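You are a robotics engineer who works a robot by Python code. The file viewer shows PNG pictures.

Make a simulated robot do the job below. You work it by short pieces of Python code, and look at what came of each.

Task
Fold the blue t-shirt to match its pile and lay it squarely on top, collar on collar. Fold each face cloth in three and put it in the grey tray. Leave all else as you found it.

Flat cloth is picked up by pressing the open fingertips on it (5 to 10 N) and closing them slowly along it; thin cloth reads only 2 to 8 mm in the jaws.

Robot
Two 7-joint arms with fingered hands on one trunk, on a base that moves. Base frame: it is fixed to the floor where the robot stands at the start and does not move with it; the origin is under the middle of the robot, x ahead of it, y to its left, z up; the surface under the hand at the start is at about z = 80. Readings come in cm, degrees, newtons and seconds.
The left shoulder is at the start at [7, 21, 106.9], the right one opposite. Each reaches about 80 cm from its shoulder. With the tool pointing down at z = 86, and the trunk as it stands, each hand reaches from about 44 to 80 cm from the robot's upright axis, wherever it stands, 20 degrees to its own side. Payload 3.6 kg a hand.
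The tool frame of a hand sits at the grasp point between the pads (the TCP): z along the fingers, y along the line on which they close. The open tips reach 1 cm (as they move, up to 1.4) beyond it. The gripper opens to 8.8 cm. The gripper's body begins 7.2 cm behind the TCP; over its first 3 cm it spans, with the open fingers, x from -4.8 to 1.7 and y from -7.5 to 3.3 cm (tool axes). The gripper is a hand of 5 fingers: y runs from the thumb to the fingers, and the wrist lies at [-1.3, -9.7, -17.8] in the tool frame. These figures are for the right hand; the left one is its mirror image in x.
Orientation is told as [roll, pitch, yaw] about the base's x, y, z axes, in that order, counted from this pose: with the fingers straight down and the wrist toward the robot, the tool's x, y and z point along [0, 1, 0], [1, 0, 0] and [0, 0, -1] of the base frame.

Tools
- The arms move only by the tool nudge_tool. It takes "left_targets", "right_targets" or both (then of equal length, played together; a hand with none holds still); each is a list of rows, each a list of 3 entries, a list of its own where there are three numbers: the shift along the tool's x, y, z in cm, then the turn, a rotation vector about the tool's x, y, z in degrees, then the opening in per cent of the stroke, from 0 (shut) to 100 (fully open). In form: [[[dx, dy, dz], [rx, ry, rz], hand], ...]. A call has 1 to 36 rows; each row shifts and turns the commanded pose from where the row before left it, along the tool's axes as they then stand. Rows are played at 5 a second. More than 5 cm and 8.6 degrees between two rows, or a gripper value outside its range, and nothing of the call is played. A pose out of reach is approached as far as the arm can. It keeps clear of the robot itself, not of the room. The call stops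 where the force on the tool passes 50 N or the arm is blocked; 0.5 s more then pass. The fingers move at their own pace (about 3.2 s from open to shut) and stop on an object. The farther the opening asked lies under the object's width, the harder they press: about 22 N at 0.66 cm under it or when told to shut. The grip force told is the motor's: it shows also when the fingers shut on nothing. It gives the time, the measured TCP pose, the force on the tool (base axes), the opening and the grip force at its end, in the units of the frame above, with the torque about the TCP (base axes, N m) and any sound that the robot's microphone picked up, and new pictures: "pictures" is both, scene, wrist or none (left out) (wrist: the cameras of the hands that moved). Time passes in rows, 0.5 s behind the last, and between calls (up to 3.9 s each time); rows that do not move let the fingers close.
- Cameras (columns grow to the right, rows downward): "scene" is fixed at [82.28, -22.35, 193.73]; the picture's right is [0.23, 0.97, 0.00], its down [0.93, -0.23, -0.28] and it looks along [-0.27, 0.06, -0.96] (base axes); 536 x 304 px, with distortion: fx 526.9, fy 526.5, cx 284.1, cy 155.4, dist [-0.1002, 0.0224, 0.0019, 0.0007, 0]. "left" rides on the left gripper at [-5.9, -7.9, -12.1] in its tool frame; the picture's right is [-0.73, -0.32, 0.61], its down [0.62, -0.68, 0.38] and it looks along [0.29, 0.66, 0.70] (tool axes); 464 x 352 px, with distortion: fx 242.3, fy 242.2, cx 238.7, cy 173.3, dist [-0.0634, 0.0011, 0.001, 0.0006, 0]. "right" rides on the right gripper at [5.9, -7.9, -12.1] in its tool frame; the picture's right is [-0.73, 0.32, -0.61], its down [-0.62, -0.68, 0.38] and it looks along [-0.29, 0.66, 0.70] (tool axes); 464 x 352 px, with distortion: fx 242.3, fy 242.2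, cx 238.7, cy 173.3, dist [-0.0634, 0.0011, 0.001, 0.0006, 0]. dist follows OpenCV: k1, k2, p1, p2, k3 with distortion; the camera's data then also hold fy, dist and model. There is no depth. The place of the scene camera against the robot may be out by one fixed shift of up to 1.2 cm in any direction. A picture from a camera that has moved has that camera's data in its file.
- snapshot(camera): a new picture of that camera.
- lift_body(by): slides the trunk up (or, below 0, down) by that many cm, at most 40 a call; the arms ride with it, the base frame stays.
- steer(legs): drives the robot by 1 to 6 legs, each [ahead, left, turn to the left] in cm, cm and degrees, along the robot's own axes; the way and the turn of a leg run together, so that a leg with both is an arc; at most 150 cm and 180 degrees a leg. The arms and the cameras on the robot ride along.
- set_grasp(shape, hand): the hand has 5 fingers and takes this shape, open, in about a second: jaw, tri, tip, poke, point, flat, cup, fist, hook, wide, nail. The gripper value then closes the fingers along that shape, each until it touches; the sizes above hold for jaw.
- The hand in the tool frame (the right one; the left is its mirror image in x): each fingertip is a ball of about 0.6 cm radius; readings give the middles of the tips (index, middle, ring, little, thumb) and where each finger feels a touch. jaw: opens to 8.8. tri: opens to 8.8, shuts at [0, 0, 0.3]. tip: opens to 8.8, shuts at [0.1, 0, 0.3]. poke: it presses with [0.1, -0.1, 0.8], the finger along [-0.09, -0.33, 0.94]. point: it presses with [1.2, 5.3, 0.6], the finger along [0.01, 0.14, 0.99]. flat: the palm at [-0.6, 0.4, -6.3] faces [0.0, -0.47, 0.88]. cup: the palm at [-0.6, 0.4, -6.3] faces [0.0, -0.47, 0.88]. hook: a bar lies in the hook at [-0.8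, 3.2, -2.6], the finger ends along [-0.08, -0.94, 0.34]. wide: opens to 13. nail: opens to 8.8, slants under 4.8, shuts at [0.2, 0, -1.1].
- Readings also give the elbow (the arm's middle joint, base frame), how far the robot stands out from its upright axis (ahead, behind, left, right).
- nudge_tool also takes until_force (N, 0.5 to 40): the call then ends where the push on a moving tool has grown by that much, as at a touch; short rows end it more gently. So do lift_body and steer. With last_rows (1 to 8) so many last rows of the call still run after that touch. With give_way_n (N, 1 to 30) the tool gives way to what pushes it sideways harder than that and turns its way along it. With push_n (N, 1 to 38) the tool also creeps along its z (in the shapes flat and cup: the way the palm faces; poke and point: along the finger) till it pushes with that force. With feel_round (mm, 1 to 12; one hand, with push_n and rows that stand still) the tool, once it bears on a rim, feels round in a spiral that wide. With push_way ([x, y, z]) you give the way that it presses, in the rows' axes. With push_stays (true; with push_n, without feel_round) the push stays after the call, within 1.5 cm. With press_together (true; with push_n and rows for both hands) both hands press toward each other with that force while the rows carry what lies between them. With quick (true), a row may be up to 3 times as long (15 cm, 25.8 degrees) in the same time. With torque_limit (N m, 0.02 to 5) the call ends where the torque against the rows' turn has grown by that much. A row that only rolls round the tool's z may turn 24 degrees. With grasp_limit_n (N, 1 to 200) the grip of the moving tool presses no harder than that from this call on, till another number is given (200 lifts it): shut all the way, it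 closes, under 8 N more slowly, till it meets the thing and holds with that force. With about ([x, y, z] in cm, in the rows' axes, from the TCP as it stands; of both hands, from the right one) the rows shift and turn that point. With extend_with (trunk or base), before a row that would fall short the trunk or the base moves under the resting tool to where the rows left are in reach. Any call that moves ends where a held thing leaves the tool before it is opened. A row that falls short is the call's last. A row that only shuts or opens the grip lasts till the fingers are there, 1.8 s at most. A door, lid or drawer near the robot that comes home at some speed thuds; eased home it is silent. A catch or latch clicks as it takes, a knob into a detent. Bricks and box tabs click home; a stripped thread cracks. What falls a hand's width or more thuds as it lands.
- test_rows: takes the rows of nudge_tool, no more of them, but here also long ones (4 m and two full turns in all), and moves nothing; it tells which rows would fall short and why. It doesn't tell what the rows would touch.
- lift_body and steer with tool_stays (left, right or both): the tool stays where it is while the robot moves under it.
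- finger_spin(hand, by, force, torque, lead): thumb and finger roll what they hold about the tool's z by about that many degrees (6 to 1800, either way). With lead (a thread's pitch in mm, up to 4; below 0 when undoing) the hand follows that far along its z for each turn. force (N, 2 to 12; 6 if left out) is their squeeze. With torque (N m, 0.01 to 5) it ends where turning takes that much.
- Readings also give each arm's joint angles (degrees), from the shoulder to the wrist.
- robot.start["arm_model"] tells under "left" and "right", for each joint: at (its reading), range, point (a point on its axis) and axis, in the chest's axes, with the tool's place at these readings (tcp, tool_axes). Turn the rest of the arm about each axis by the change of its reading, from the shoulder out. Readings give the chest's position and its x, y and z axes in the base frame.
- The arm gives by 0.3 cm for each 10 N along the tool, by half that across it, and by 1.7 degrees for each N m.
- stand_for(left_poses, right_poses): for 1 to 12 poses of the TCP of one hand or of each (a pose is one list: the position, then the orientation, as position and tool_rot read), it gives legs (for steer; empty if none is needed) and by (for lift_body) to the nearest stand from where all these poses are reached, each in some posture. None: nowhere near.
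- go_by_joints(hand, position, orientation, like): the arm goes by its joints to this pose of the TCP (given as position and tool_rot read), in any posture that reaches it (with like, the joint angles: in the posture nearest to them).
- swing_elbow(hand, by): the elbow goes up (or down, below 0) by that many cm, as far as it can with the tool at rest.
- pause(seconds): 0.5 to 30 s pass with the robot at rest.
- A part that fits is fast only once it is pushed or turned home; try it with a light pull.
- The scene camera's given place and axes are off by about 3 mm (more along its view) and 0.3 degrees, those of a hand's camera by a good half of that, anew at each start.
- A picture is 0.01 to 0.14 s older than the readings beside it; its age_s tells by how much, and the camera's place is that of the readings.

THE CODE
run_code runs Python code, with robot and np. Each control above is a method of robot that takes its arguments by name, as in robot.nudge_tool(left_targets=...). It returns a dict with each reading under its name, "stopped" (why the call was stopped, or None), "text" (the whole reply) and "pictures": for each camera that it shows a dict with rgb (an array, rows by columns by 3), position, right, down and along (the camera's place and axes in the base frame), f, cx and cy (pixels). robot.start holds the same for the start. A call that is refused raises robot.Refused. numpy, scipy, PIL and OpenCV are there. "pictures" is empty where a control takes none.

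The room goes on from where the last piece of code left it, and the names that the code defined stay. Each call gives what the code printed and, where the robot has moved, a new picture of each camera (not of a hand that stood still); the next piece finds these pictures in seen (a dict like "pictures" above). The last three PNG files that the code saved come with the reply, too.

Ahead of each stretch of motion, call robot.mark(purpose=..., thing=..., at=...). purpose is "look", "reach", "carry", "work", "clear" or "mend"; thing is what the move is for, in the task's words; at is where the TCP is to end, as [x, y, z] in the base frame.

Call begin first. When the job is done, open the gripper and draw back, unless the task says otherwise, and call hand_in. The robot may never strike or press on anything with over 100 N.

Request:
begin()

```text
The code runs in /workdir/runs/start0.
clock: 0.0
left_position: [56.85, 1.97, 110.56]
left_tool_rot: [0.0, 0.1, 0.0]
left_contact_force: [0.0, 0.0, 0.0]
left_torque: [0.0, 0.0, 0.0]
left_opening: 8.78
left_grasp_force: 0.2
left_shape: jaw
left_fingertips: [[-0.52, 4.86, 0.2], [0.88, 4.99, 0.31], [2.31, 4.95, 0.05], [3.52, 4.76, -1.56], [-0.03, -4.98, 0.07]]
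left_joint angles: [136.8, 14.8, -116.9, 83.0, 103.2, -67.3, 63.4]
left_elbow: [28.7, 26.4, 128.1]
right_position: [46.35, -31.31, 94.6]
right_tool_rot: [0.0, 0.0, 0.1]
right_contact_force: [0.0, 0.0, 0.0]
right_torque: [0.0, 0.0, 0.0]
right_opening: 8.78
right_grasp_force: 0.0
right_shape: jaw
right_fingertips: [[0.5, 4.93, 0.22], [-0.9, 4.97, 0.27], [-2.33, 5.01, 0.01], [-3.56, 4.81, -1.54], [-0.02, -5.0, 0.08]]
right_joint angles: [119.1, 81.3, -109.5, 126.8, 71.7, -69.1, 49.0]
right_elbow: [13.9, -50.9, 109.6]
trunk travel left (down, up): [-60.4, 33.6]
robot x, y, heading: [0.16, 0.15, -0.1]
stands out: [63.0, 27.0, 34.0, 58.0]
chest position: [0.27, -0.13, 106.85]
chest axes: [[1.0, 0.0, -0.0025], [0.0, 1.0, 0.0013], [0.0025, -0.0013, 1.0]]
at 0 s; pictures: scene, right, left
```

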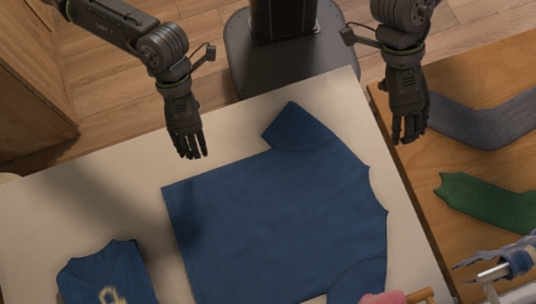

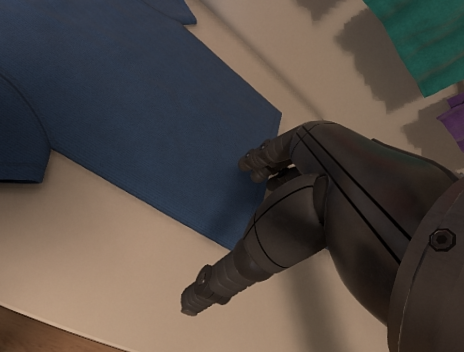

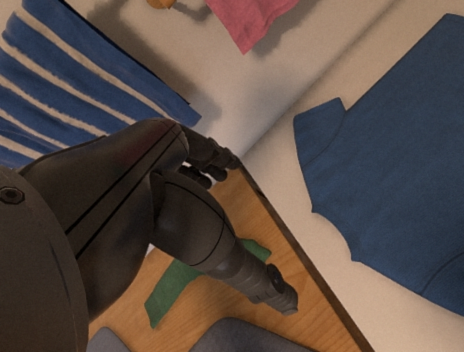

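```python
import cv2, os
from PIL import Image
print(robot.start.keys())
for k,v in robot.start['pictures'].items():
    print(k,{a:(b if a!='rgb' else b.shape) for a,b in v.items()})
print(robot.start['arm_model'])
print(robot.start['text'])
def up(p,name,s=3):
    im=Image.fromarray(p['rgb']); im=im.resize((im.width*s,im.height*s),Image.LANCZOS); im.save(name)
P0=robot.start['pictures']
up(P0['scene'],'s.png');up(P0['right'],'r.png');up(P0['left'],'l.png')
print(os.getcwd(),os.listdir('.'))
```

```text
dict_keys(['stopped', 'text', 'clock', 'left_position', 'left_tool_rot', 'left_contact_force', 'left_torque', 'left_opening', 'left_grasp_force', 'left_shape', 'left_fingertips', 'left_joint angles', 'left_elbow', 'right_position', 'right_tool_rot', 'right_contact_force', 'right_torque', 'right_opening', 'right_grasp_force', 'right_shape', 'right_fingertips', 'right_joint angles', 'right_elbow', 'trunk travel left (down, up)', 'robot x, y, heading', 'stands out', 'chest position', 'chest axes', 'pictures', 'arm_model'])
scene {'position': array([ 82.28, -22.35, 193.73]), 'right': array([0.2346, 0.9721, 0.    ]), 'down': array([ 0.9345, -0.2256, -0.2753]), 'along': array([-0.2676,  0.0646, -0.9614]), 'f': 526.9, 'cx': 284.1, 'cy': 155.4, 'fy': 526.5, 'dist': array([-0.1002,  0.0224,  0.0019,  0.0007,  0.    ]), 'model': 'radial', 'age_s': 0.037, 'rgb': (304, 536, 3)}
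right {'position': array([ 38.37, -25.42, 106.69]), 'right': array([ 0.3233, -0.7265,  0.6063]), 'down': array([-0.6802, -0.6238, -0.3848]), 'along': array([ 0.6578, -0.2881, -0.6959]), 'f': 242.3, 'cx': 238.7, 'cy': 173.3, 'fy': 242.2, 'dist': array([-0.0634,  0.0011,  0.001 ,  0.0006,  0.    ]), 'model': 'radial', 'age_s': 0.052, 'rgb': (352, 464, 3)}
left {'position': array([ 48.93,  -3.95, 122.71]), 'right': array([-0.3236, -0.7247, -0.6084]), 'down': array([-0.6815,  0.6246, -0.3816]), 'along': array([ 0.6564,  0.2911, -0.696 ]), 'f': 242.3, 'cx': 238.7, 'cy': 173.3, 'fy': 242.2, 'dist': array([-0.0634,  0.0011,  0.001 ,  0.0006,  0.    ]), 'model': 'radial', 'age_s': 0.044, 'rgb': (352, 464, 3)}
{'left': {'at': [136.76, 14.8, -116.89, 83.02, 103.22, -67.34, 63.37], 'range': [[-66.0, 170.0], [-23.0, 147.0], [-147.0, 147.0], [2.0, 144.0], [-164.0, 164.0], [-81.0, 81.0], [-172.0, 172.0]], 'point': [[6.74, 14.37, 0.01], [6.74, 21.16, 0.0], [12.81, 23.52, 6.5], [28.41, 26.52, 21.24], [35.39, 19.87, 22.82], [46.54, 3.54, 21.73], [49.86, 3.53, 17.36]], 'axis': [[0.0, -1.0, 0.0013], [-0.7302, 0.0009, 0.6832], [-0.6606, -0.2563, -0.7057], [0.5723, 0.4364, -0.6943], [-0.5626, 0.8249, 0.0547], [-0.7116, -0.4495, -0.5399], [-0.6051, 0.0016, 0.7962]], 'slides': [False, False, False, False, False, False, False], 'tcp': [56.3, 2.24, 3.99], 'tool_axes': [[-0.0002, 1.0, -0.0022], [1.0, 0.0003, 0.0041], [0.0041, -0.0022, -1.0]]}, 'right': {'at': [119.09, 81.34, -109.5, 126.79, 71.69, -69.09, 48.96], 'range': [[-66.0, 170.0], [-23.0, 147.0], [-147.0, 147.0], [2.0, 144.0], [-164.0, 164.0], [-81.0, 81.0], [-172.0, 172.0]], 'point': [[6.74, -14.1, 0.05], [6.74, -20.9, 0.06], [7.95, -29.99, 0.75], [13.61, -50.81, 2.83], [22.17, -46.28, 4.09], [36.09, -32.31, 5.8], [39.43, -32.31, 1.42]],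 'axis': [[0.0, -1.0, 0.0013], [0.4883, -0.0011, -0.8727], [0.1314, -0.9885, 0.0748], [-0.1723, 0.0515, 0.9837], [0.7031, 0.7058, 0.0862], [0.6008, -0.6546, 0.4588], [0.6062, -0.0011, -0.7953]], 'slides': [False, False, False, False, False, False, False], 'tcp': [45.88, -31.08, -11.94], 'tool_axes': [[-0.0015, 1.0, -0.0025], [1.0, 0.0015, 0.0055], [0.0055, -0.0025, -1.0]]}}
clock: 0.0
left_position: [56.85, 1.97, 110.56]
left_tool_rot: [0.0, 0.1, 0.0]
left_contact_force: [0.0, 0.0, 0.0]
left_torque: [0.0, 0.0, 0.0]
left_opening: 8.78
left_grasp_force: 0.2
left_shape: jaw
left_fingertips: [[-0.52, 4.86, 0.2], [0.88, 4.99, 0.31], [2.31, 4.95, 0.05], [3.52, 4.76, -1.56], [-0.03, -4.98, 0.07]]
left_joint angles: [136.8, 14.8, -116.9, 83.0, 103.2, -67.3, 63.4]
left_elbow: [28.7, 26.4, 128.1]
right_position: [46.35, -31.31, 94.6]
right_tool_rot: [0.0, 0.0, 0.1]
right_contact_force: [0.0, 0.0, 0.0]
right_torque: [0.0, 0.0, 0.0]
right_opening: 8.78
right_grasp_force: 0.0
right_shape: jaw
right_fingertips: [[0.5, 4.93, 0.22], [-0.9, 4.97, 0.27], [-2.33, 5.01, 0.01], [-3.56, 4.81, -1.54], [-0.02, -5.0, 0.08]]
right_joint angles: [119.1, 81.3, -109.5, 126.8, 71.7, -69.1, 49.0]
right_elbow: [13.9, -50.9, 109.6]
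trunk travel left (down, up): [-60.4, 33.6]
robot x, y, heading: [0.16, 0.15, -0.1]
stands out: [63.0, 27.0, 34.0, 58.0]
chest position: [0.27, -0.13, 106.85]
chest axes: [[1.0, 0.0, -0.0025], [0.0, 1.0, 0.0013], [0.0025, -0.0013, 1.0]]
/workdir/runs/start0 ['now.json', '.link', 'r.png', '.new', '.mark', 's.png', '.shown', 'l.png', 'printed.txt', 'pics']
at 0 s; pictures: s.png, r.png, l.png
```

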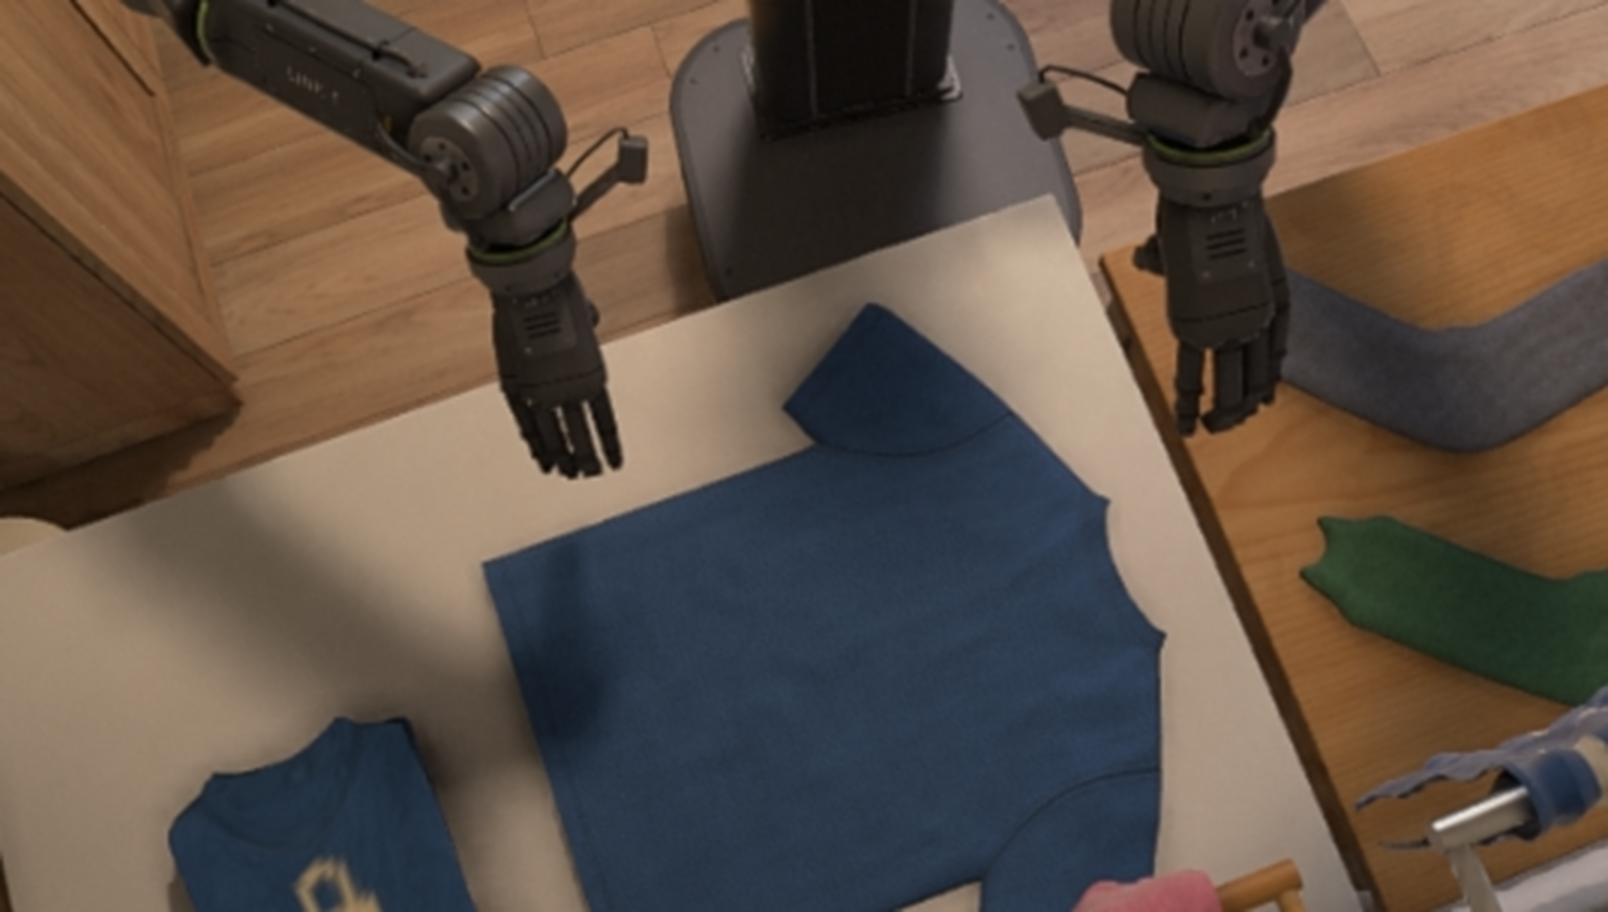

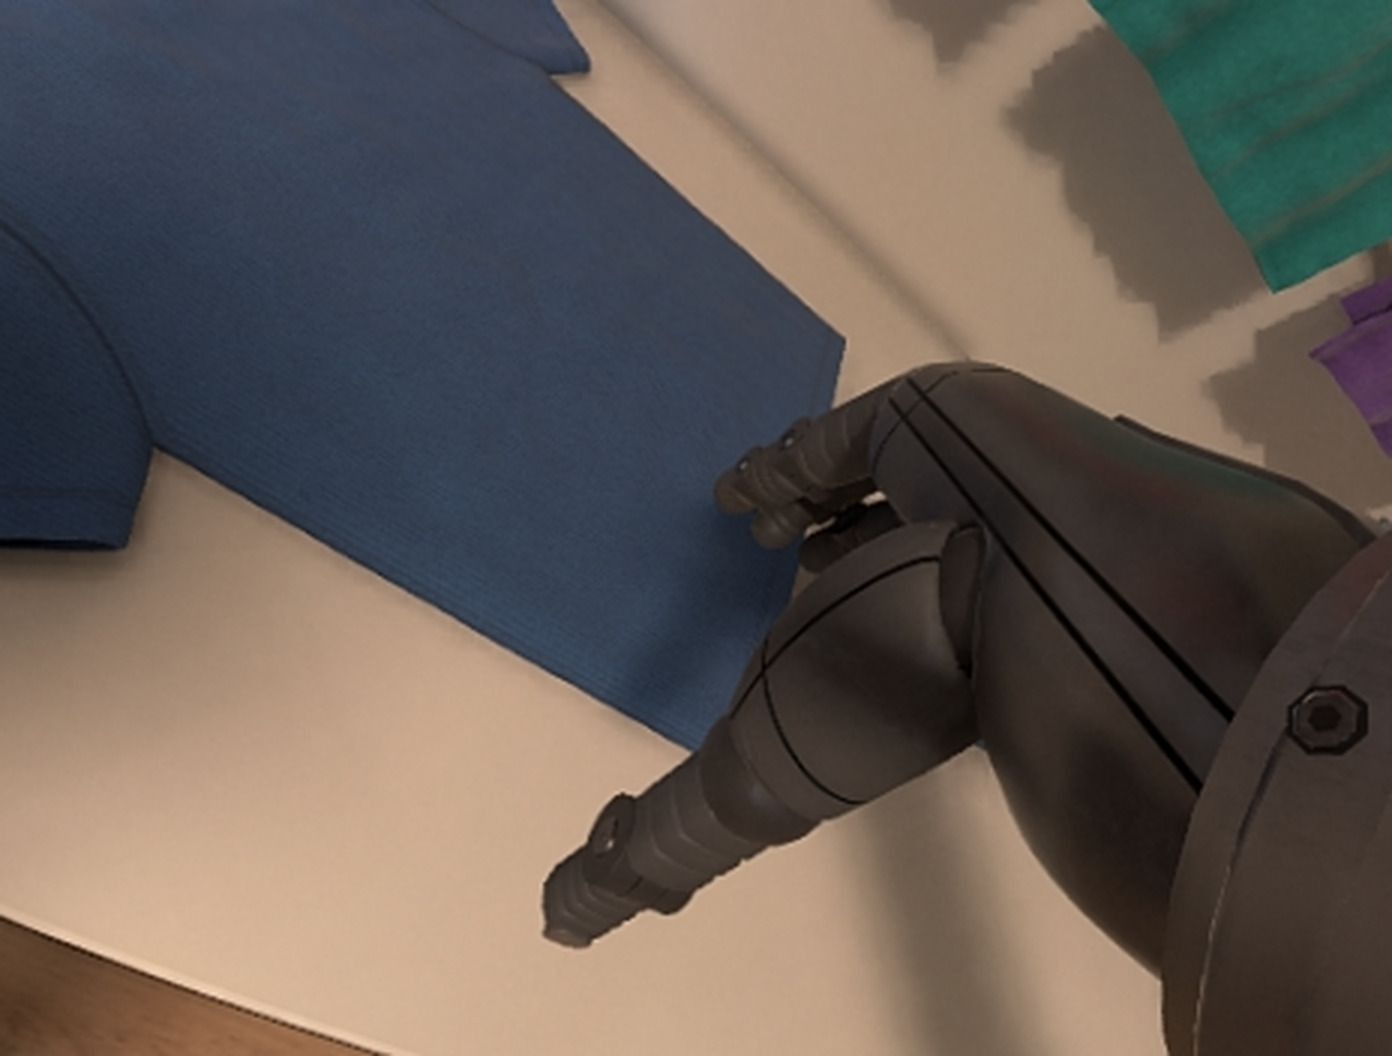

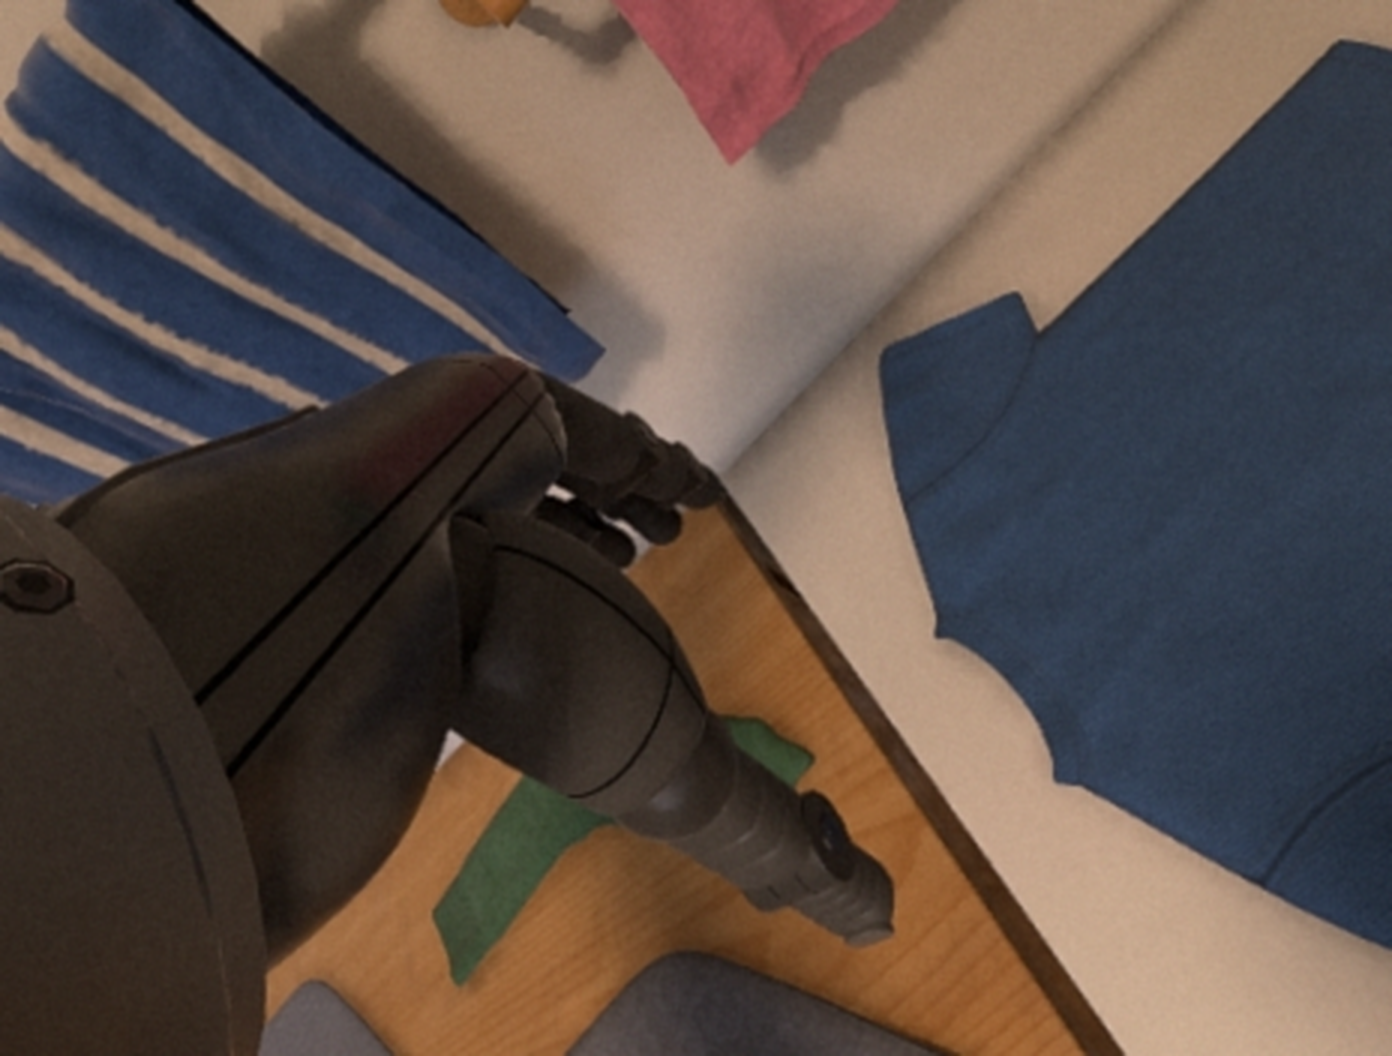

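```python
from scipy.spatial.transform import Rotation as Rot
def Kof(p): return np.array([[p['f'],0,p['cx']],[0,p.get('fy',p['f']),p['cy']],[0,0,1.]])
def Rof(p): return np.array([p['right'],p['down'],p['along']])
def proj(p,X):
    X=np.asarray(X,float).reshape(-1,3)
    c=(X-p['position'])@Rof(p).T
    z=c[:,2]; x=c[:,0]/z;y=c[:,1]/z
    k1,k2,p1,p2,k3=p['dist']; r2=x*x+y*y
    rad=1+k1*r2+k2*r2*r2+k3*r2**3
    xd=x*rad+2*p1*x*y+p2*(r2+2*x*x); yd=y*rad+p1*(r2+2*y*y)+2*p2*x*y
    uv=np.stack([p['f']*xd+p['cx'],p['fy']*yd+p['cy']],1)
    uv[(z<=0)|(r2>3.2)]=-1e4
    return uv
def ray(p,uv):
    uv=np.asarray(uv,float).reshape(-1,1,2)
    n=cv2.undistortPointsIter(uv,Kof(p),np.asarray(p['dist'],float),None,None,(cv2.TERM_CRITERIA_COUNT|cv2.TERM_CRITERIA_EPS,50,1e-9)).reshape(-1,2)
    d=np.c_[n,np.ones(len(n))]@Rof(p)
    return d/np.linalg.norm(d,axis=1,keepdims=True)
def onz(p,uv,z=80):
    d=ray(p,uv); t=(z-p['position'][2])/d[:,2]
    return p['position']+d*t[:,None]
def tri(obs):
    A=np.zeros((3,3));b=np.zeros(3)
    ds=[]
    for p,uv in obs:
        d=ray(p,uv)[0];M=np.eye(3)-np.outer(d,d);A+=M;b+=M@p['position'];ds.append((M,p['position']))
    X=np.linalg.solve(A,b)
    return X.round(2),[round(float(np.linalg.norm(M@(X-o))),2) for M,o in ds]
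def ortho(p,xr,yr,z=80,s=10,name=None,grid=5,gain=1.0):
    # picture: up = +x, left = +y (as the robot sees it)
    xs=np.arange(xr[1],xr[0],-1/s); ys=np.arange(yr[1],yr[0],-1/s)
    Y,X=np.meshgrid(ys,xs)
    uv=proj(p,np.stack([X.ravel(),Y.ravel(),np.full(X.size,z)],1)).astype(np.float32)
    im=cv2.remap(p['rgb'],uv[:,0].reshape(X.shape),uv[:,1].reshape(X.shape),cv2.INTER_CUBIC)
    im=np.clip(im.astype(float)*gain,0,255).astype(np.uint8)
    if grid:
        ov=im.copy()
        for x in range(int(np.ceil(xr[0]/grid))*grid,int(xr[1])+1,grid):
            r=int(round((xr[1]-x)*s)); cv2.line(ov,(0,r),(im.shape[1],r),(255,255,0),1)
        for y in range(int(np.ceil(yr[0]/grid))*grid,int(yr[1])+1,grid):
            c=int(round((yr[1]-y)*s)); cv2.line(ov,(c,0),(c,im.shape[0]),(255,255,0),1)
        im=cv2.addWeighted(ov,0.25,im,0.75,0)
        for x in range(int(np.ceil(xr[0]/grid))*grid,int(xr[1])+1,grid):
            r=int(round((xr[1]-x)*s)); cv2.putText(im,str(x),(2,r-2),0,0.42,(255,255,255),1,cv2.LINE_AA)
        for y in range(int(np.ceil(yr[0]/grid))*grid,int(yr[1])+1,grid):
            c=int(round((yr[1]-y)*s)); cv2.putText(im,str(y),(c+2,12),0,0.42,(255,255,255),1,cv2.LINE_AA)
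    if name: Image.fromarray(im).save(name)
    return im
ortho(P0['scene'],(15,100),(-90,40),name='s.png',gain=1.4)
ortho(P0['right'],(15,110),(-90,40),name='r.png',gain=1.3)
ortho(P0['left'],(15,110),(-70,60),name='l.png',gain=1.3)
S,R_,L_=P0['scene'],P0['right'],P0['left']
f3=lambda u,v:((u+.5)/3-.5,(v+.5)/3-.5)
print('armpit near',tri([(S,f3(816,445)),(R_,f3(155,445))]))
print('sleeve near low',tri([(S,f3(783,407)),(R_,f3(127,547))]))
print('collar near',tri([(S,f3(1108,499)),(L_,f3(1056,782))]))
print('collar far',tri([(S,f3(1165,634)),(L_,f3(936,636))]))
print('armpit far',tri([(S,f3(982,881)),(L_,f3(1040,334)),(R_,f3(550,74))]))
print('hem far',tri([(L_,f3(1340,40)),(R_,f3(845,340))]))
print('sleeve far low',tri([(L_,f3(1018,291)),(R_,f3(590,70))]))
```

```text
armpit near (array([ 48.75, -17.19,  81.42]), [0.11, 0.11])
sleeve near low (array([ 45.5 , -19.03,  82.  ]), [0.21, 0.21])
collar near (array([57.99,  2.47, 82.43]), [0.16, 0.16])
collar far (array([68.48,  3.72, 81.9 ]), [0.25, 0.25])
armpit far (array([ 81.97, -13.33,  81.05]), [0.23, 0.21, 0.02])
hem far (array([ 84.29, -39.01,  81.31]), [0.16, 0.16])
sleeve far low (array([ 85.62, -14.53,  81.34]), [0.22, 0.22])
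at 0 s; pictures: s.png, r.png, l.png
```

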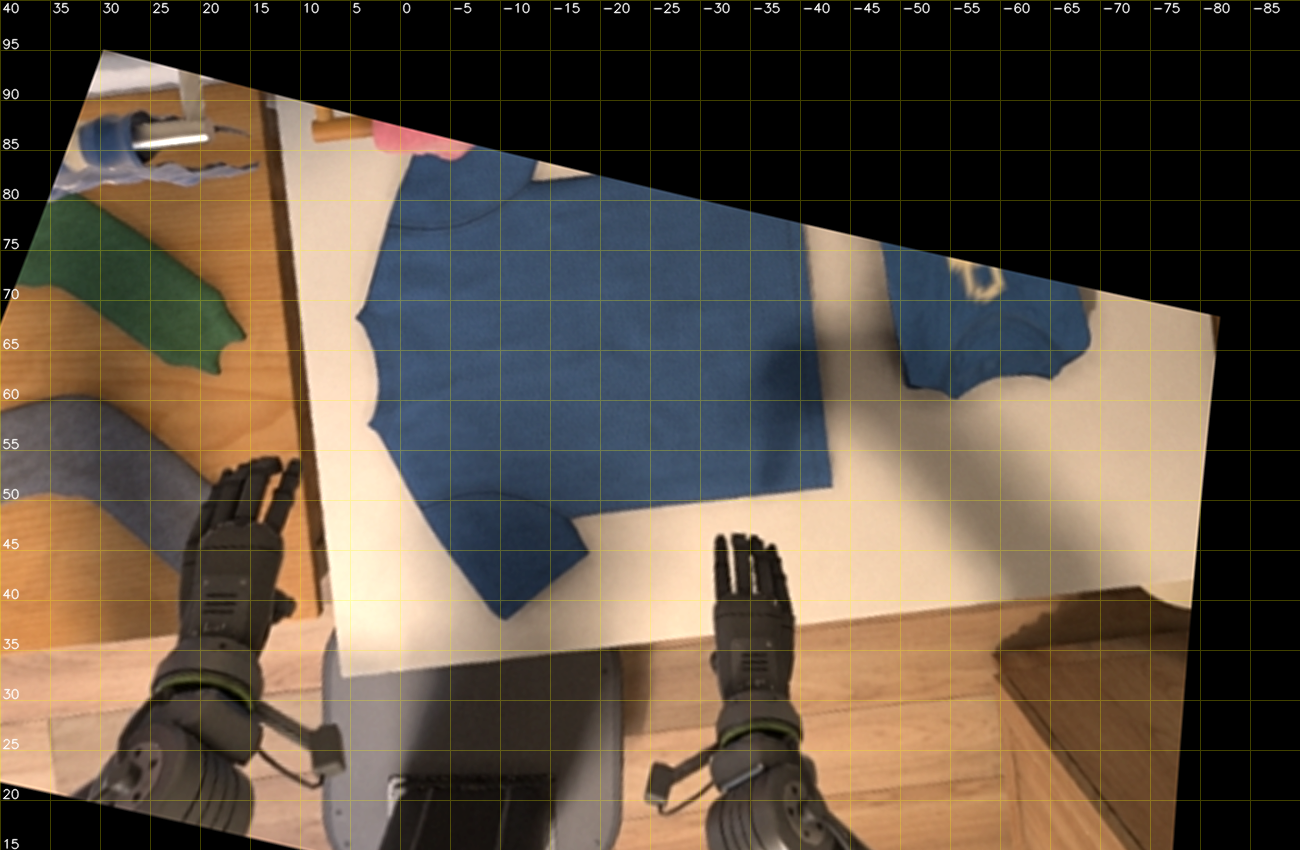

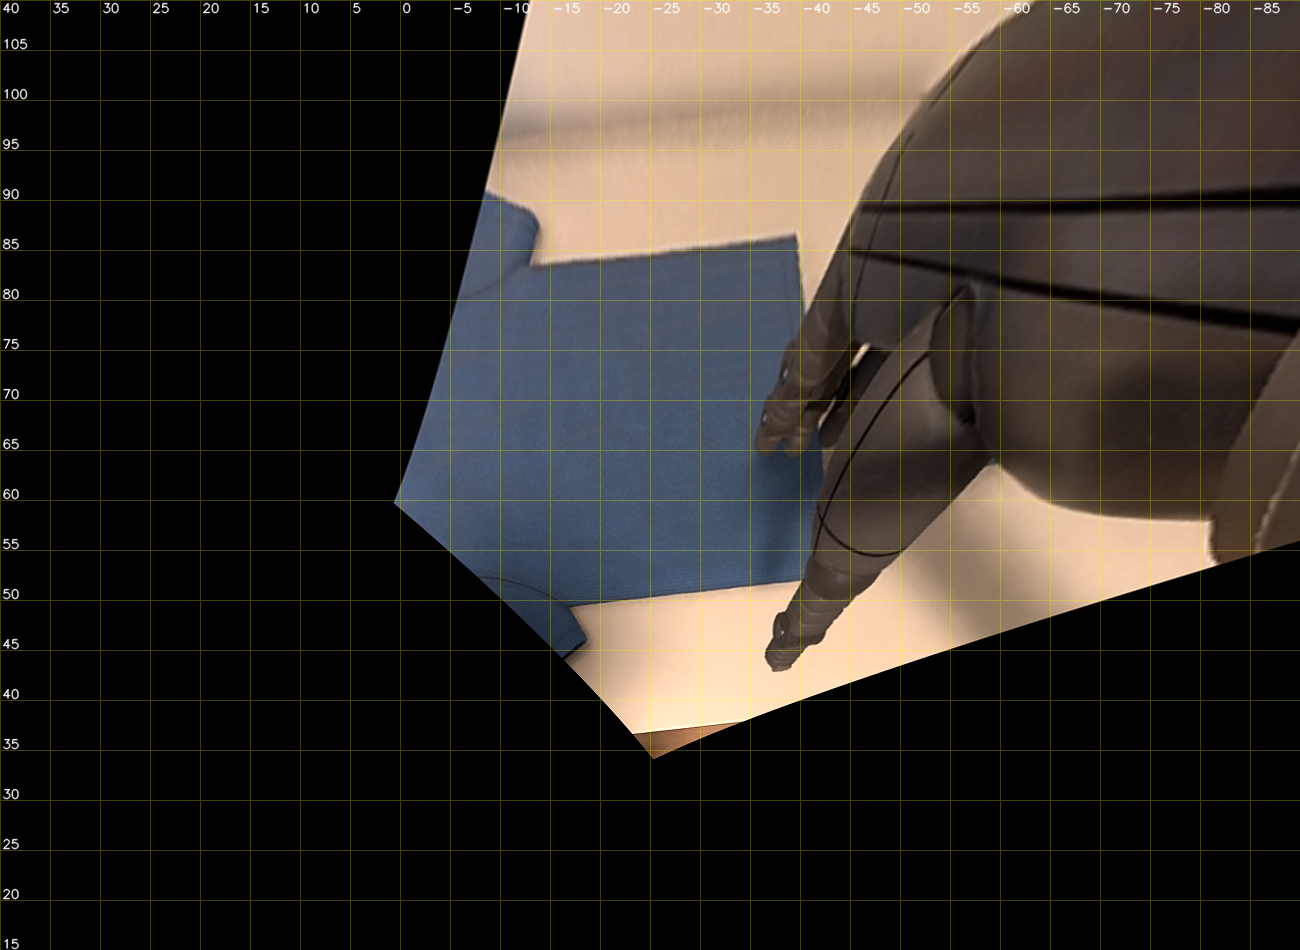

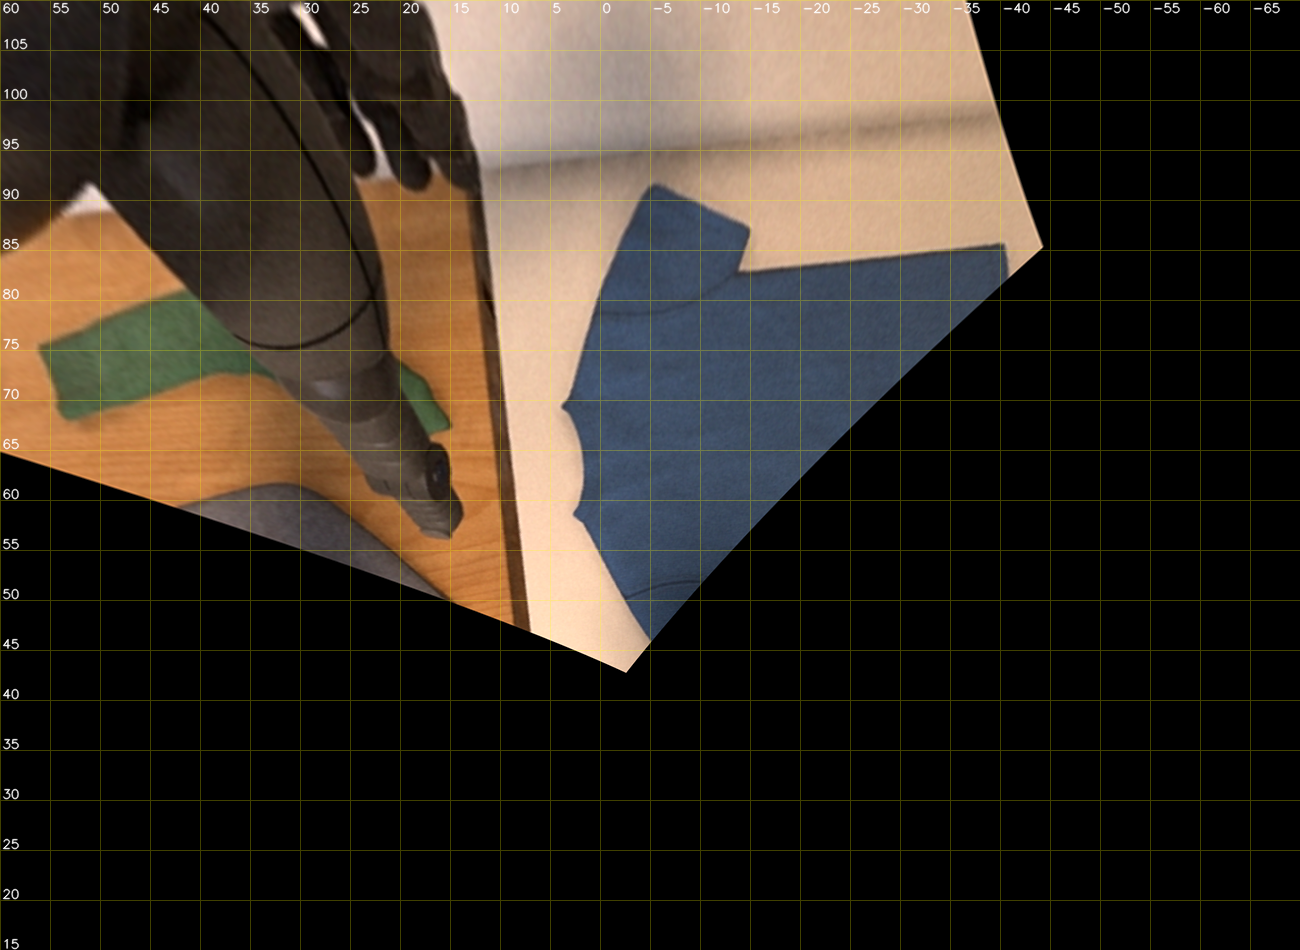

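```python
from scipy.spatial.transform import Slerp
R0=np.array([[0,1,0],[1,0,0],[0,0,-1.]]).T
def RM(rpy): return Rot.from_euler('xyz',rpy,degrees=True).as_matrix()@R0
def RPY(R): return Rot.from_matrix(R@R0.T).as_euler('xyz',degrees=True)
ST={'last':robot.start}
def pose(h): 
    r=ST['last']; return np.array(r[h+'_position'],float),RM(r[h+'_tool_rot'])
def camat(h,pos,rpy):
    p=P0[h]; p0=np.array(robot.start[h+'_position']);Rs=RM(robot.start[h+'_tool_rot'])
    R=RM(rpy); T=R@Rs.T
    q=dict(p); q['position']=np.array(pos)+T@(p['position']-p0)
    for k in('right','down','along'): q[k]=T@p[k]
    return q
def simview(h,pos,rpy):
    q=camat(h,pos,rpy); im=(P0[h]['rgb']*0.5).astype(np.uint8); im=cv2.resize(im,None,fx=1.5,fy=1.5)
    def poly(pts,col):
        pts=np.array(pts,float); L=[]
        for a,b in zip(pts,np.roll(pts,-1,0)): L+=list(np.linspace(a,b,30))
        uv=proj(q,L)*1.5
        for u in uv:
            if abs(u[0])<3000: cv2.circle(im,(int(u[0]),int(u[1])),2,col,-1)
    poly([[33,6,81],[93,12,81],[104,-78,81],[43,-84,81]],(255,255,255))
    poly([[61,-50,84],[85,-47,84],[87,-66,84],[63,-69,84]],(0,128,255))
    poly([[48,-2,81],[52,-43,81],[84,-39,81],[80,1,81]],(0,255,255))
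    poly([[93,12,125],[104,-78,125],[104,-78,100],[93,12,100]],(255,0,255))
    poly([[38,9,78],[92,14,78],[82,100,78],[28,95,78]],(255,160,0))
    return im
print('rail end',tri([(S,f3(1295,875)),(L_,f3(470,5))]))
ims=[simview('right',[45,-48,115],[0,-10,-25]),simview('right',[40,-45,118],[0,-15,-35]),simview('left',[45,15,118],[0,-15,45]),simview('left',[45,15,118],[0,-15,65])]
Image.fromarray(np.vstack([np.hstack(ims[:2]),np.hstack(ims[2:])])).save('v.png')
```

```text
rail end (array([ 85.47,  -1.53, 117.12]), [0.0, 0.0])
at 0 s; pictures: v.png
```

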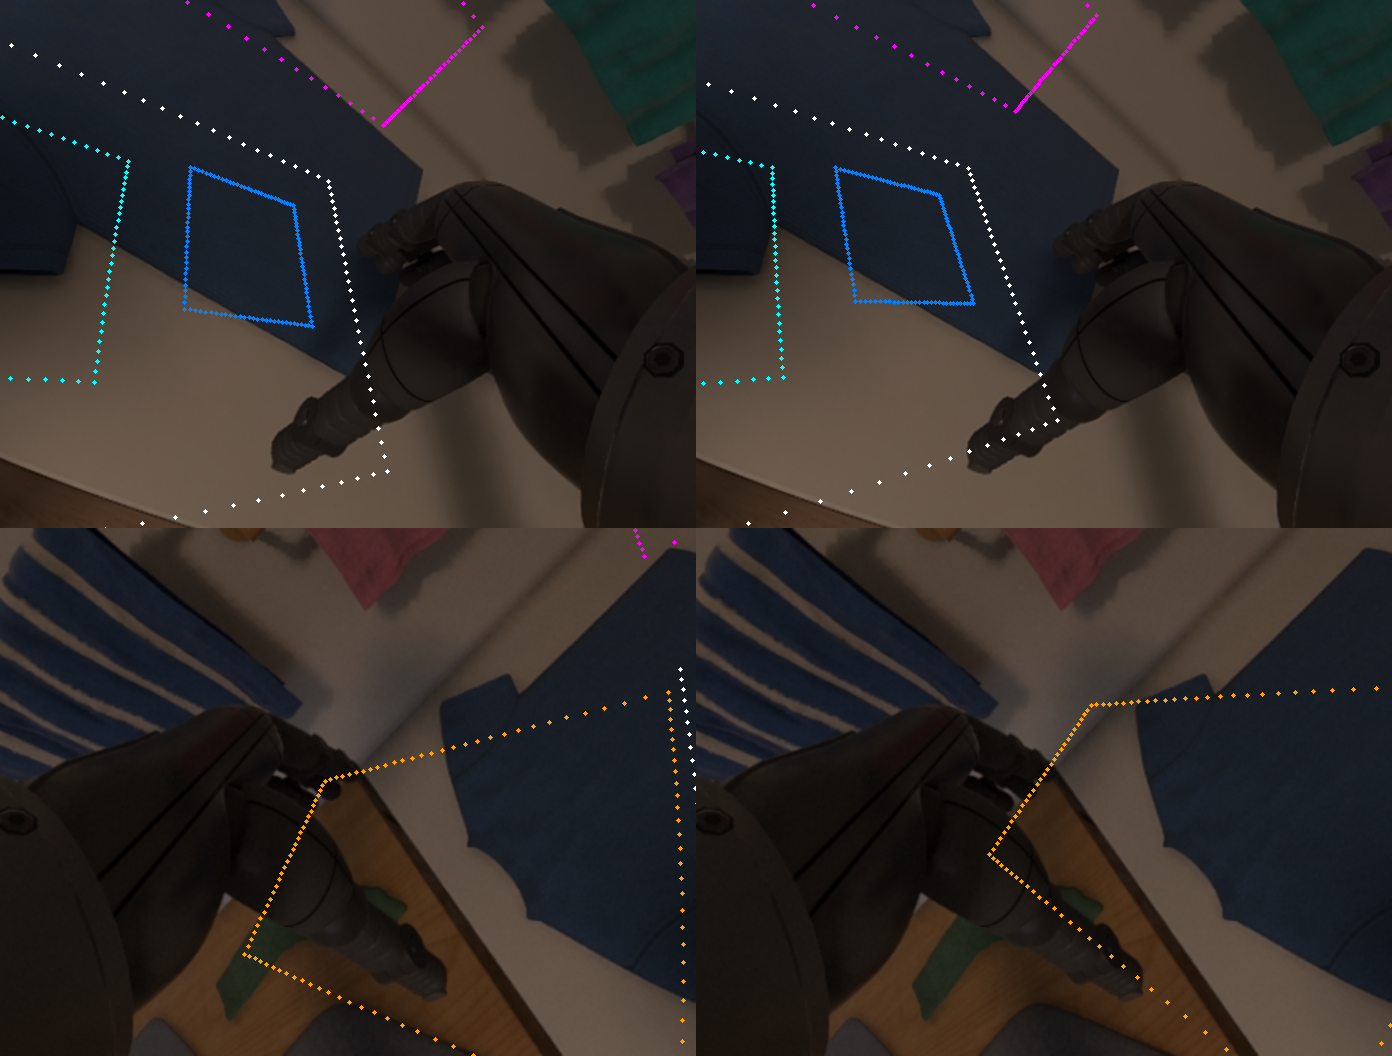

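```python
def seg(p0,R0_,p1,R1,n,ease=False):
    sl=Slerp([0,1],Rot.from_matrix([R0_,R1])); out=[]
    for i in range(1,n+1):
        t=i/n
        if ease: t=0.5*t+0.5*(3*t*t-2*t**3)
        out.append((np.array(p0)+(np.array(p1)-np.array(p0))*t,sl(t).as_matrix()))
    return out
def nsteps(p0,Ra,p1,Rb,dp=3.5,da=6.5):
    return max(1,int(np.ceil(max(np.linalg.norm(np.array(p1)-p0)/dp,np.degrees(Rot.from_matrix(Ra.T@Rb).magnitude())/da))))
def torows(h,poses,op,start=None):
    p,R=start if start is not None else pose(h); rows=[]
    ops=op if hasattr(op,'__len__') else [op]*len(poses)
    for (q,Q),o in zip(poses,ops):
        rows.append([[round(float(v),4) for v in R.T@(q-p)],[round(float(v),4) for v in Rot.from_matrix(R.T@Q).as_rotvec(degrees=True)],float(o)]); p,R=q,Q
    return rows
def brief(r):
    ST['last']=r
    print('t',r['clock'],'stopped:',r['stopped'])
    for h in('left','right'):
        print(' ',h,r[h+'_position'],r[h+'_tool_rot'],'F',r[h+'_contact_force'],'open',r[h+'_opening'],'grip',r[h+'_grasp_force'],'elbow',r[h+'_elbow'])
    ex=[l for l in r['text'].split('\n') if not l.startswith(('clock','left_','right_','chest','trunk','stands'))]
    print('  ',' | '.join(ex))
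    return r
def plan(L=None,R=None,dp=3.5,da=6.5,ease=True):
    # L,R: lists of waypoints (pos,rpy,opening), same length; played together
    W={'left':L,'right':R}; W={h:w for h,w in W.items() if w}
    cur={h:pose(h) for h in W}; poses={h:[] for h in W}; ops={h:[] for h in W}
    m=len(next(iter(W.values())))
    for i in range(m):
        e=ease and m==1
        n=max(nsteps(*cur[h],W[h][i][0],RM(W[h][i][1]),dp,da) for h in W)
        for h in W:
            poses[h]+=seg(*cur[h],W[h][i][0],RM(W[h][i][1]),n,e); ops[h]+=[W[h][i][2]]*n; cur[h]=poses[h][-1]
    return {h+'_targets':torows(h,poses[h],ops[h]) for h in W}
def go(L=None,R=None,dp=3.5,da=6.5,**kw):
    return brief(robot.nudge_tool(**plan(L,R,dp,da),**kw))
pl=plan(R=[([45,-48,115],[0,-22,-22],100)])
t=robot.test_rows(**pl); print(t['text'] if isinstance(t,dict) else t)
```

```text
every row is in reach
right fingertips at the last pose, as now bent (base frame): [[49.3, -49.1, 116.8], [48.9, -50.5, 116.7], [48.3, -51.7, 117.0], [47.1, -52.7, 118.4], [40.6, -46.2, 113.1]]
at 0 s; pictures: scene
```

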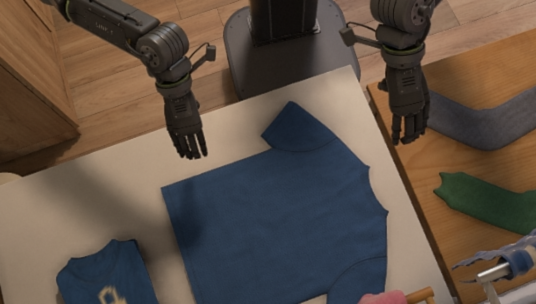

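```python
robot.mark(purpose='look',thing='the pile, the face cloths and the grey tray',at=[45,-48,115])
r=brief(robot.nudge_tool(**pl,pictures='both'))
R1=r['pictures']['right']; S1=r['pictures']['scene']
up(R1,'r.png'); ortho(R1,(30,110),(-110,-20),z=83,name='o.png',gain=1.2)
```

```text
t 4.6 stopped: None
  left [56.82, 1.99, 110.54] [0.1, 0.1, 0.0] F [-0.4, 0.2, -0.5] open 8.78 grip 0.1 elbow [28.8, 26.4, 128.0]
  right [44.9, -47.83, 115.12] [0.1, -22.0, -22.1] F [0.5, -0.4, -0.5] open 8.78 grip 0.1 elbow [6.9, -51.5, 111.8]
   right joints allow a turn about the tool's z of: [80.0, -40.0] | robot x, y, heading: [0.16, 0.15, -0.1]
at 5 s; pictures: scene, right, r.png, o.png
```

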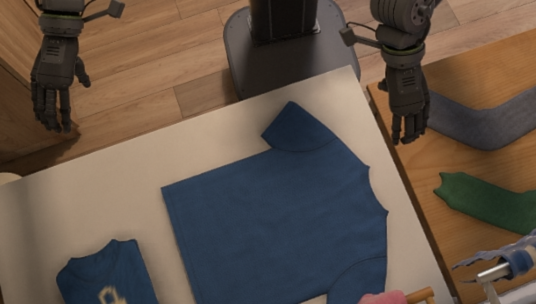

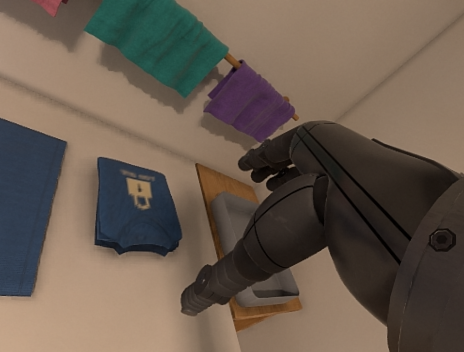

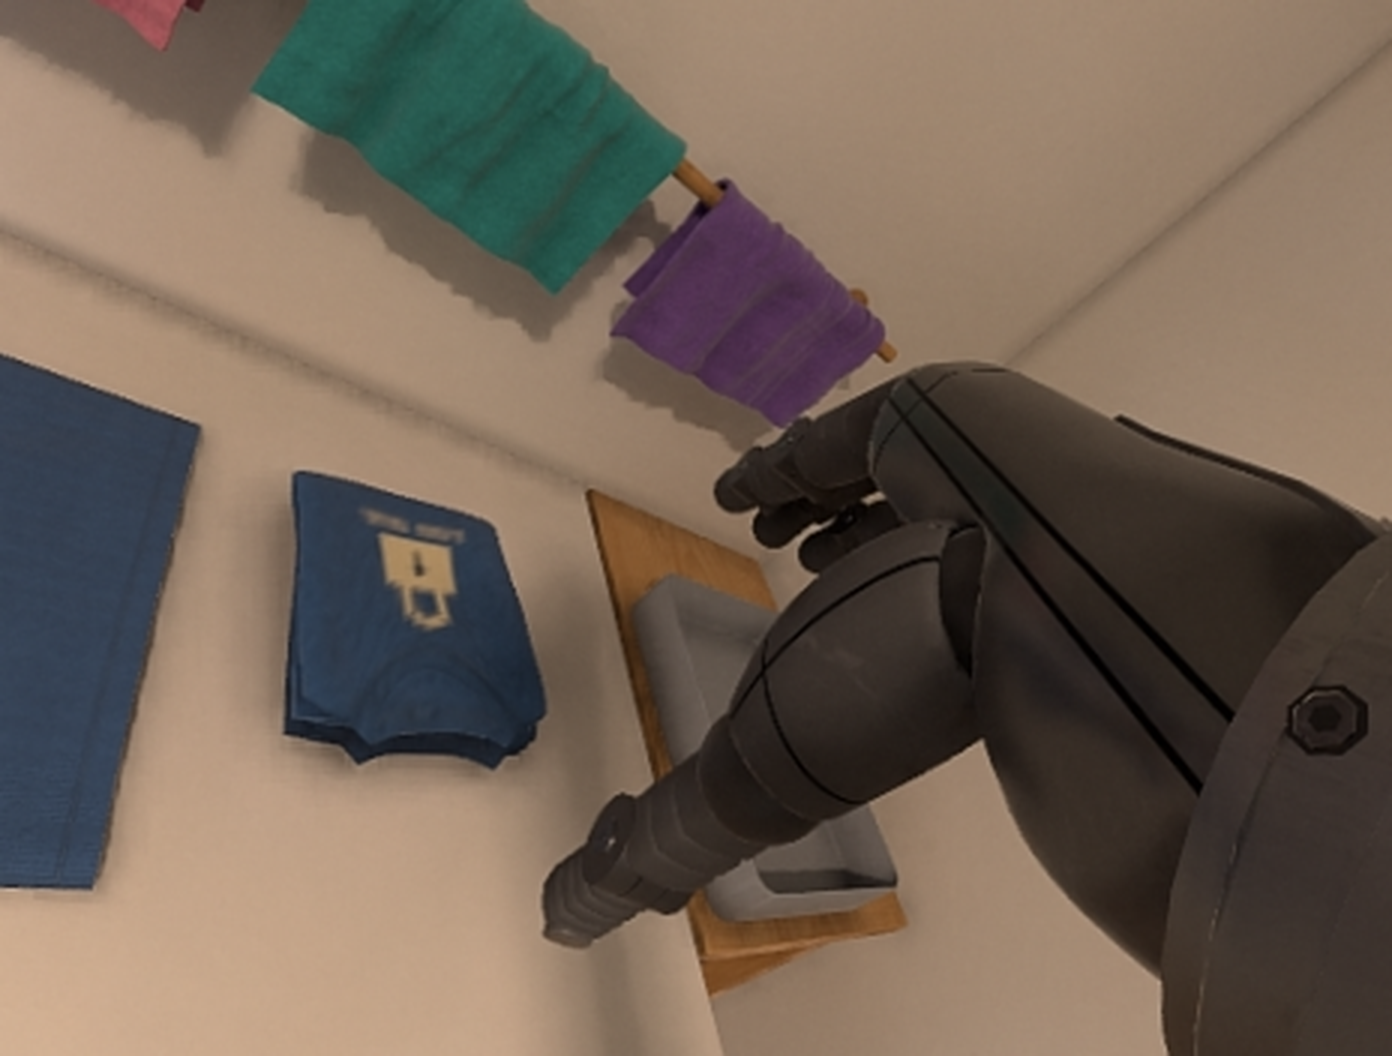

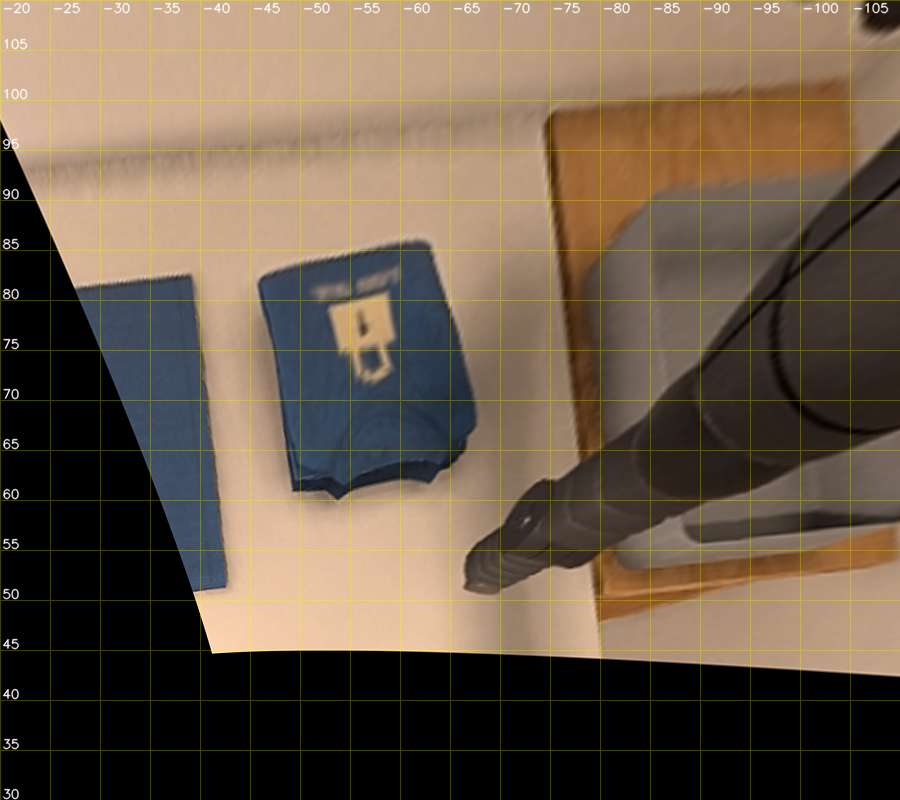

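```python
print('green low right',tri([(R_,f3(1275,291)),(R1,f3(556,293))]))
print('purple low left front',tri([(R_,f3(1311,354)),(R1,f3(611,333))]))
print('purple low left back',tri([(R_,f3(1340,300)),(R1,f3(624,287))]))
print('hem far',tri([(L_,f3(1340,40)),(R_,f3(845,340)),(R1,f3(200,426))]))
print('hem near',tri([(S,f3(484,564)),(R1,f3(95,888))]))
th=np.radians(6.3); U=np.array([np.cos(th),np.sin(th),0]); V=np.array([-np.sin(th),np.cos(th),0])
def onplane(p,uv,n,d):
    r=ray(p,uv); t=(d-p['position']@n)/(r@n); return p['position']+r*t[:,None]
print('rail u',np.array([85.47,-1.53,117.12])@U)
for nm,p,uv in [('green ll',R1,(254,91)),('green lr',R1,(556,293)),('green top r',R1,(686,148)),('purple top l',R1,(727,180)),('purple top r',R1,(886,325)),('purple lr',R1,(783,427)),('purple ll',R1,(611,333)),('rail end',R1,(890,355)),('pink lr',R1,(164,50)),('pink ll',L_,(733,163))]:
    for d in (84,86):
        X=onplane(p,f3(*uv),U,d)[0]; print(nm,d,X.round(1),'v',round(X@V,1))
def wallview(p,d,vr,zr,s=10):
    vs=np.arange(vr[1],vr[0],-1/s); zs=np.arange(zr[1],zr[0],-1/s); Vv,Z=np.meshgrid(vs,zs)
    X=d*U+Vv.ravel()[:,None]*V+Z.ravel()[:,None]*np.array([0,0,1.])
    uv=proj(p,X).astype(np.float32); im=cv2.remap(p['rgb'],uv[:,0].reshape(Z.shape),uv[:,1].reshape(Z.shape),cv2.INTER_CUBIC)
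    ov=im.copy()
    for z in range(zr[0],zr[1],5): r=int((zr[1]-z)*s); cv2.line(ov,(0,r),(im.shape[1],r),(255,255,0),1)
    for v in range(vr[0],vr[1],5): c=int((vr[1]-v)*s); cv2.line(ov,(c,0),(c,im.shape[0]),(255,255,0),1)
    im=cv2.addWeighted(ov,.25,im,.75,0)
    for z in range(zr[0],zr[1],5): r=int((zr[1]-z)*s); cv2.putText(im,str(z),(2,r-2),0,.42,(255,255,255),1,cv2.LINE_AA)
    for v in range(vr[0],vr[1],5): c=int((vr[1]-v)*s); cv2.putText(im,str(v),(c+2,12),0,.42,(255,255,255),1,cv2.LINE_AA)
    return im
Image.fromarray(np.vstack([wallview(p,84.5,(-115,25),(90,125)) for p in (R1,R_,L_)])).save('w.png')
```

```text
green low right (array([ 90.39, -55.64, 103.08]), [0.03, 0.03])
purple low left front (array([ 90.46, -61.36, 102.86]), [0.07, 0.07])
purple low left back (array([ 94.05, -60.94, 105.69]), [0.05, 0.05])
hem far (array([ 84.4 , -39.07,  81.26]), [0.13, 0.19, 0.07])
hem near (array([ 51.88, -42.79,  81.6 ]), [0.07, 0.07])
rail u 84.78594936678492
green ll 84 [ 88.1 -32.8 103.8] v -42.3
green ll 86 [ 90.1 -32.6 103.1] v -42.3
green lr 84 [ 90.7 -55.7 103. ] v -65.3
green lr 86 [ 92.7 -56.4 102.2] v -66.2
green top r 84 [ 90.7 -56.3 117.8] v -65.9
green top r 86 [ 92.8 -57.  117.5] v -66.9
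purple top l 84 [ 91.2 -60.4 118. ] v -70.1
purple top l 86 [ 93.3 -61.3 117.8] v -71.2
purple top r 84 [ 93.7 -82.9 118.3] v -92.7
purple top r 86 [ 95.9 -84.6 118.1] v -94.6
purple lr 84 [ 93.7 -83.6 103.9] v -93.4
purple lr 86 [ 95.9 -85.3 103.2] v -95.4
purple ll 84 [ 91.3 -61.7 102.6] v -71.3
purple ll 86 [ 93.4 -62.6 101.8] v -72.4
rail end 84 [ 94.  -86.3 116.5] v -96.1
rail end 86 [ 96.3 -88.2 116.2] v -98.2
pink lr 84 [ 87.6 -28.  103.1] v -37.5
pink lr 86 [ 89.6 -27.7 102.3] v -37.3
pink ll 84 [ 85.1  -5.3 103.8] v -14.6
pink ll 86 [ 87.1  -5.4 102.7] v -14.9
at 5 s; pictures: w.png
```

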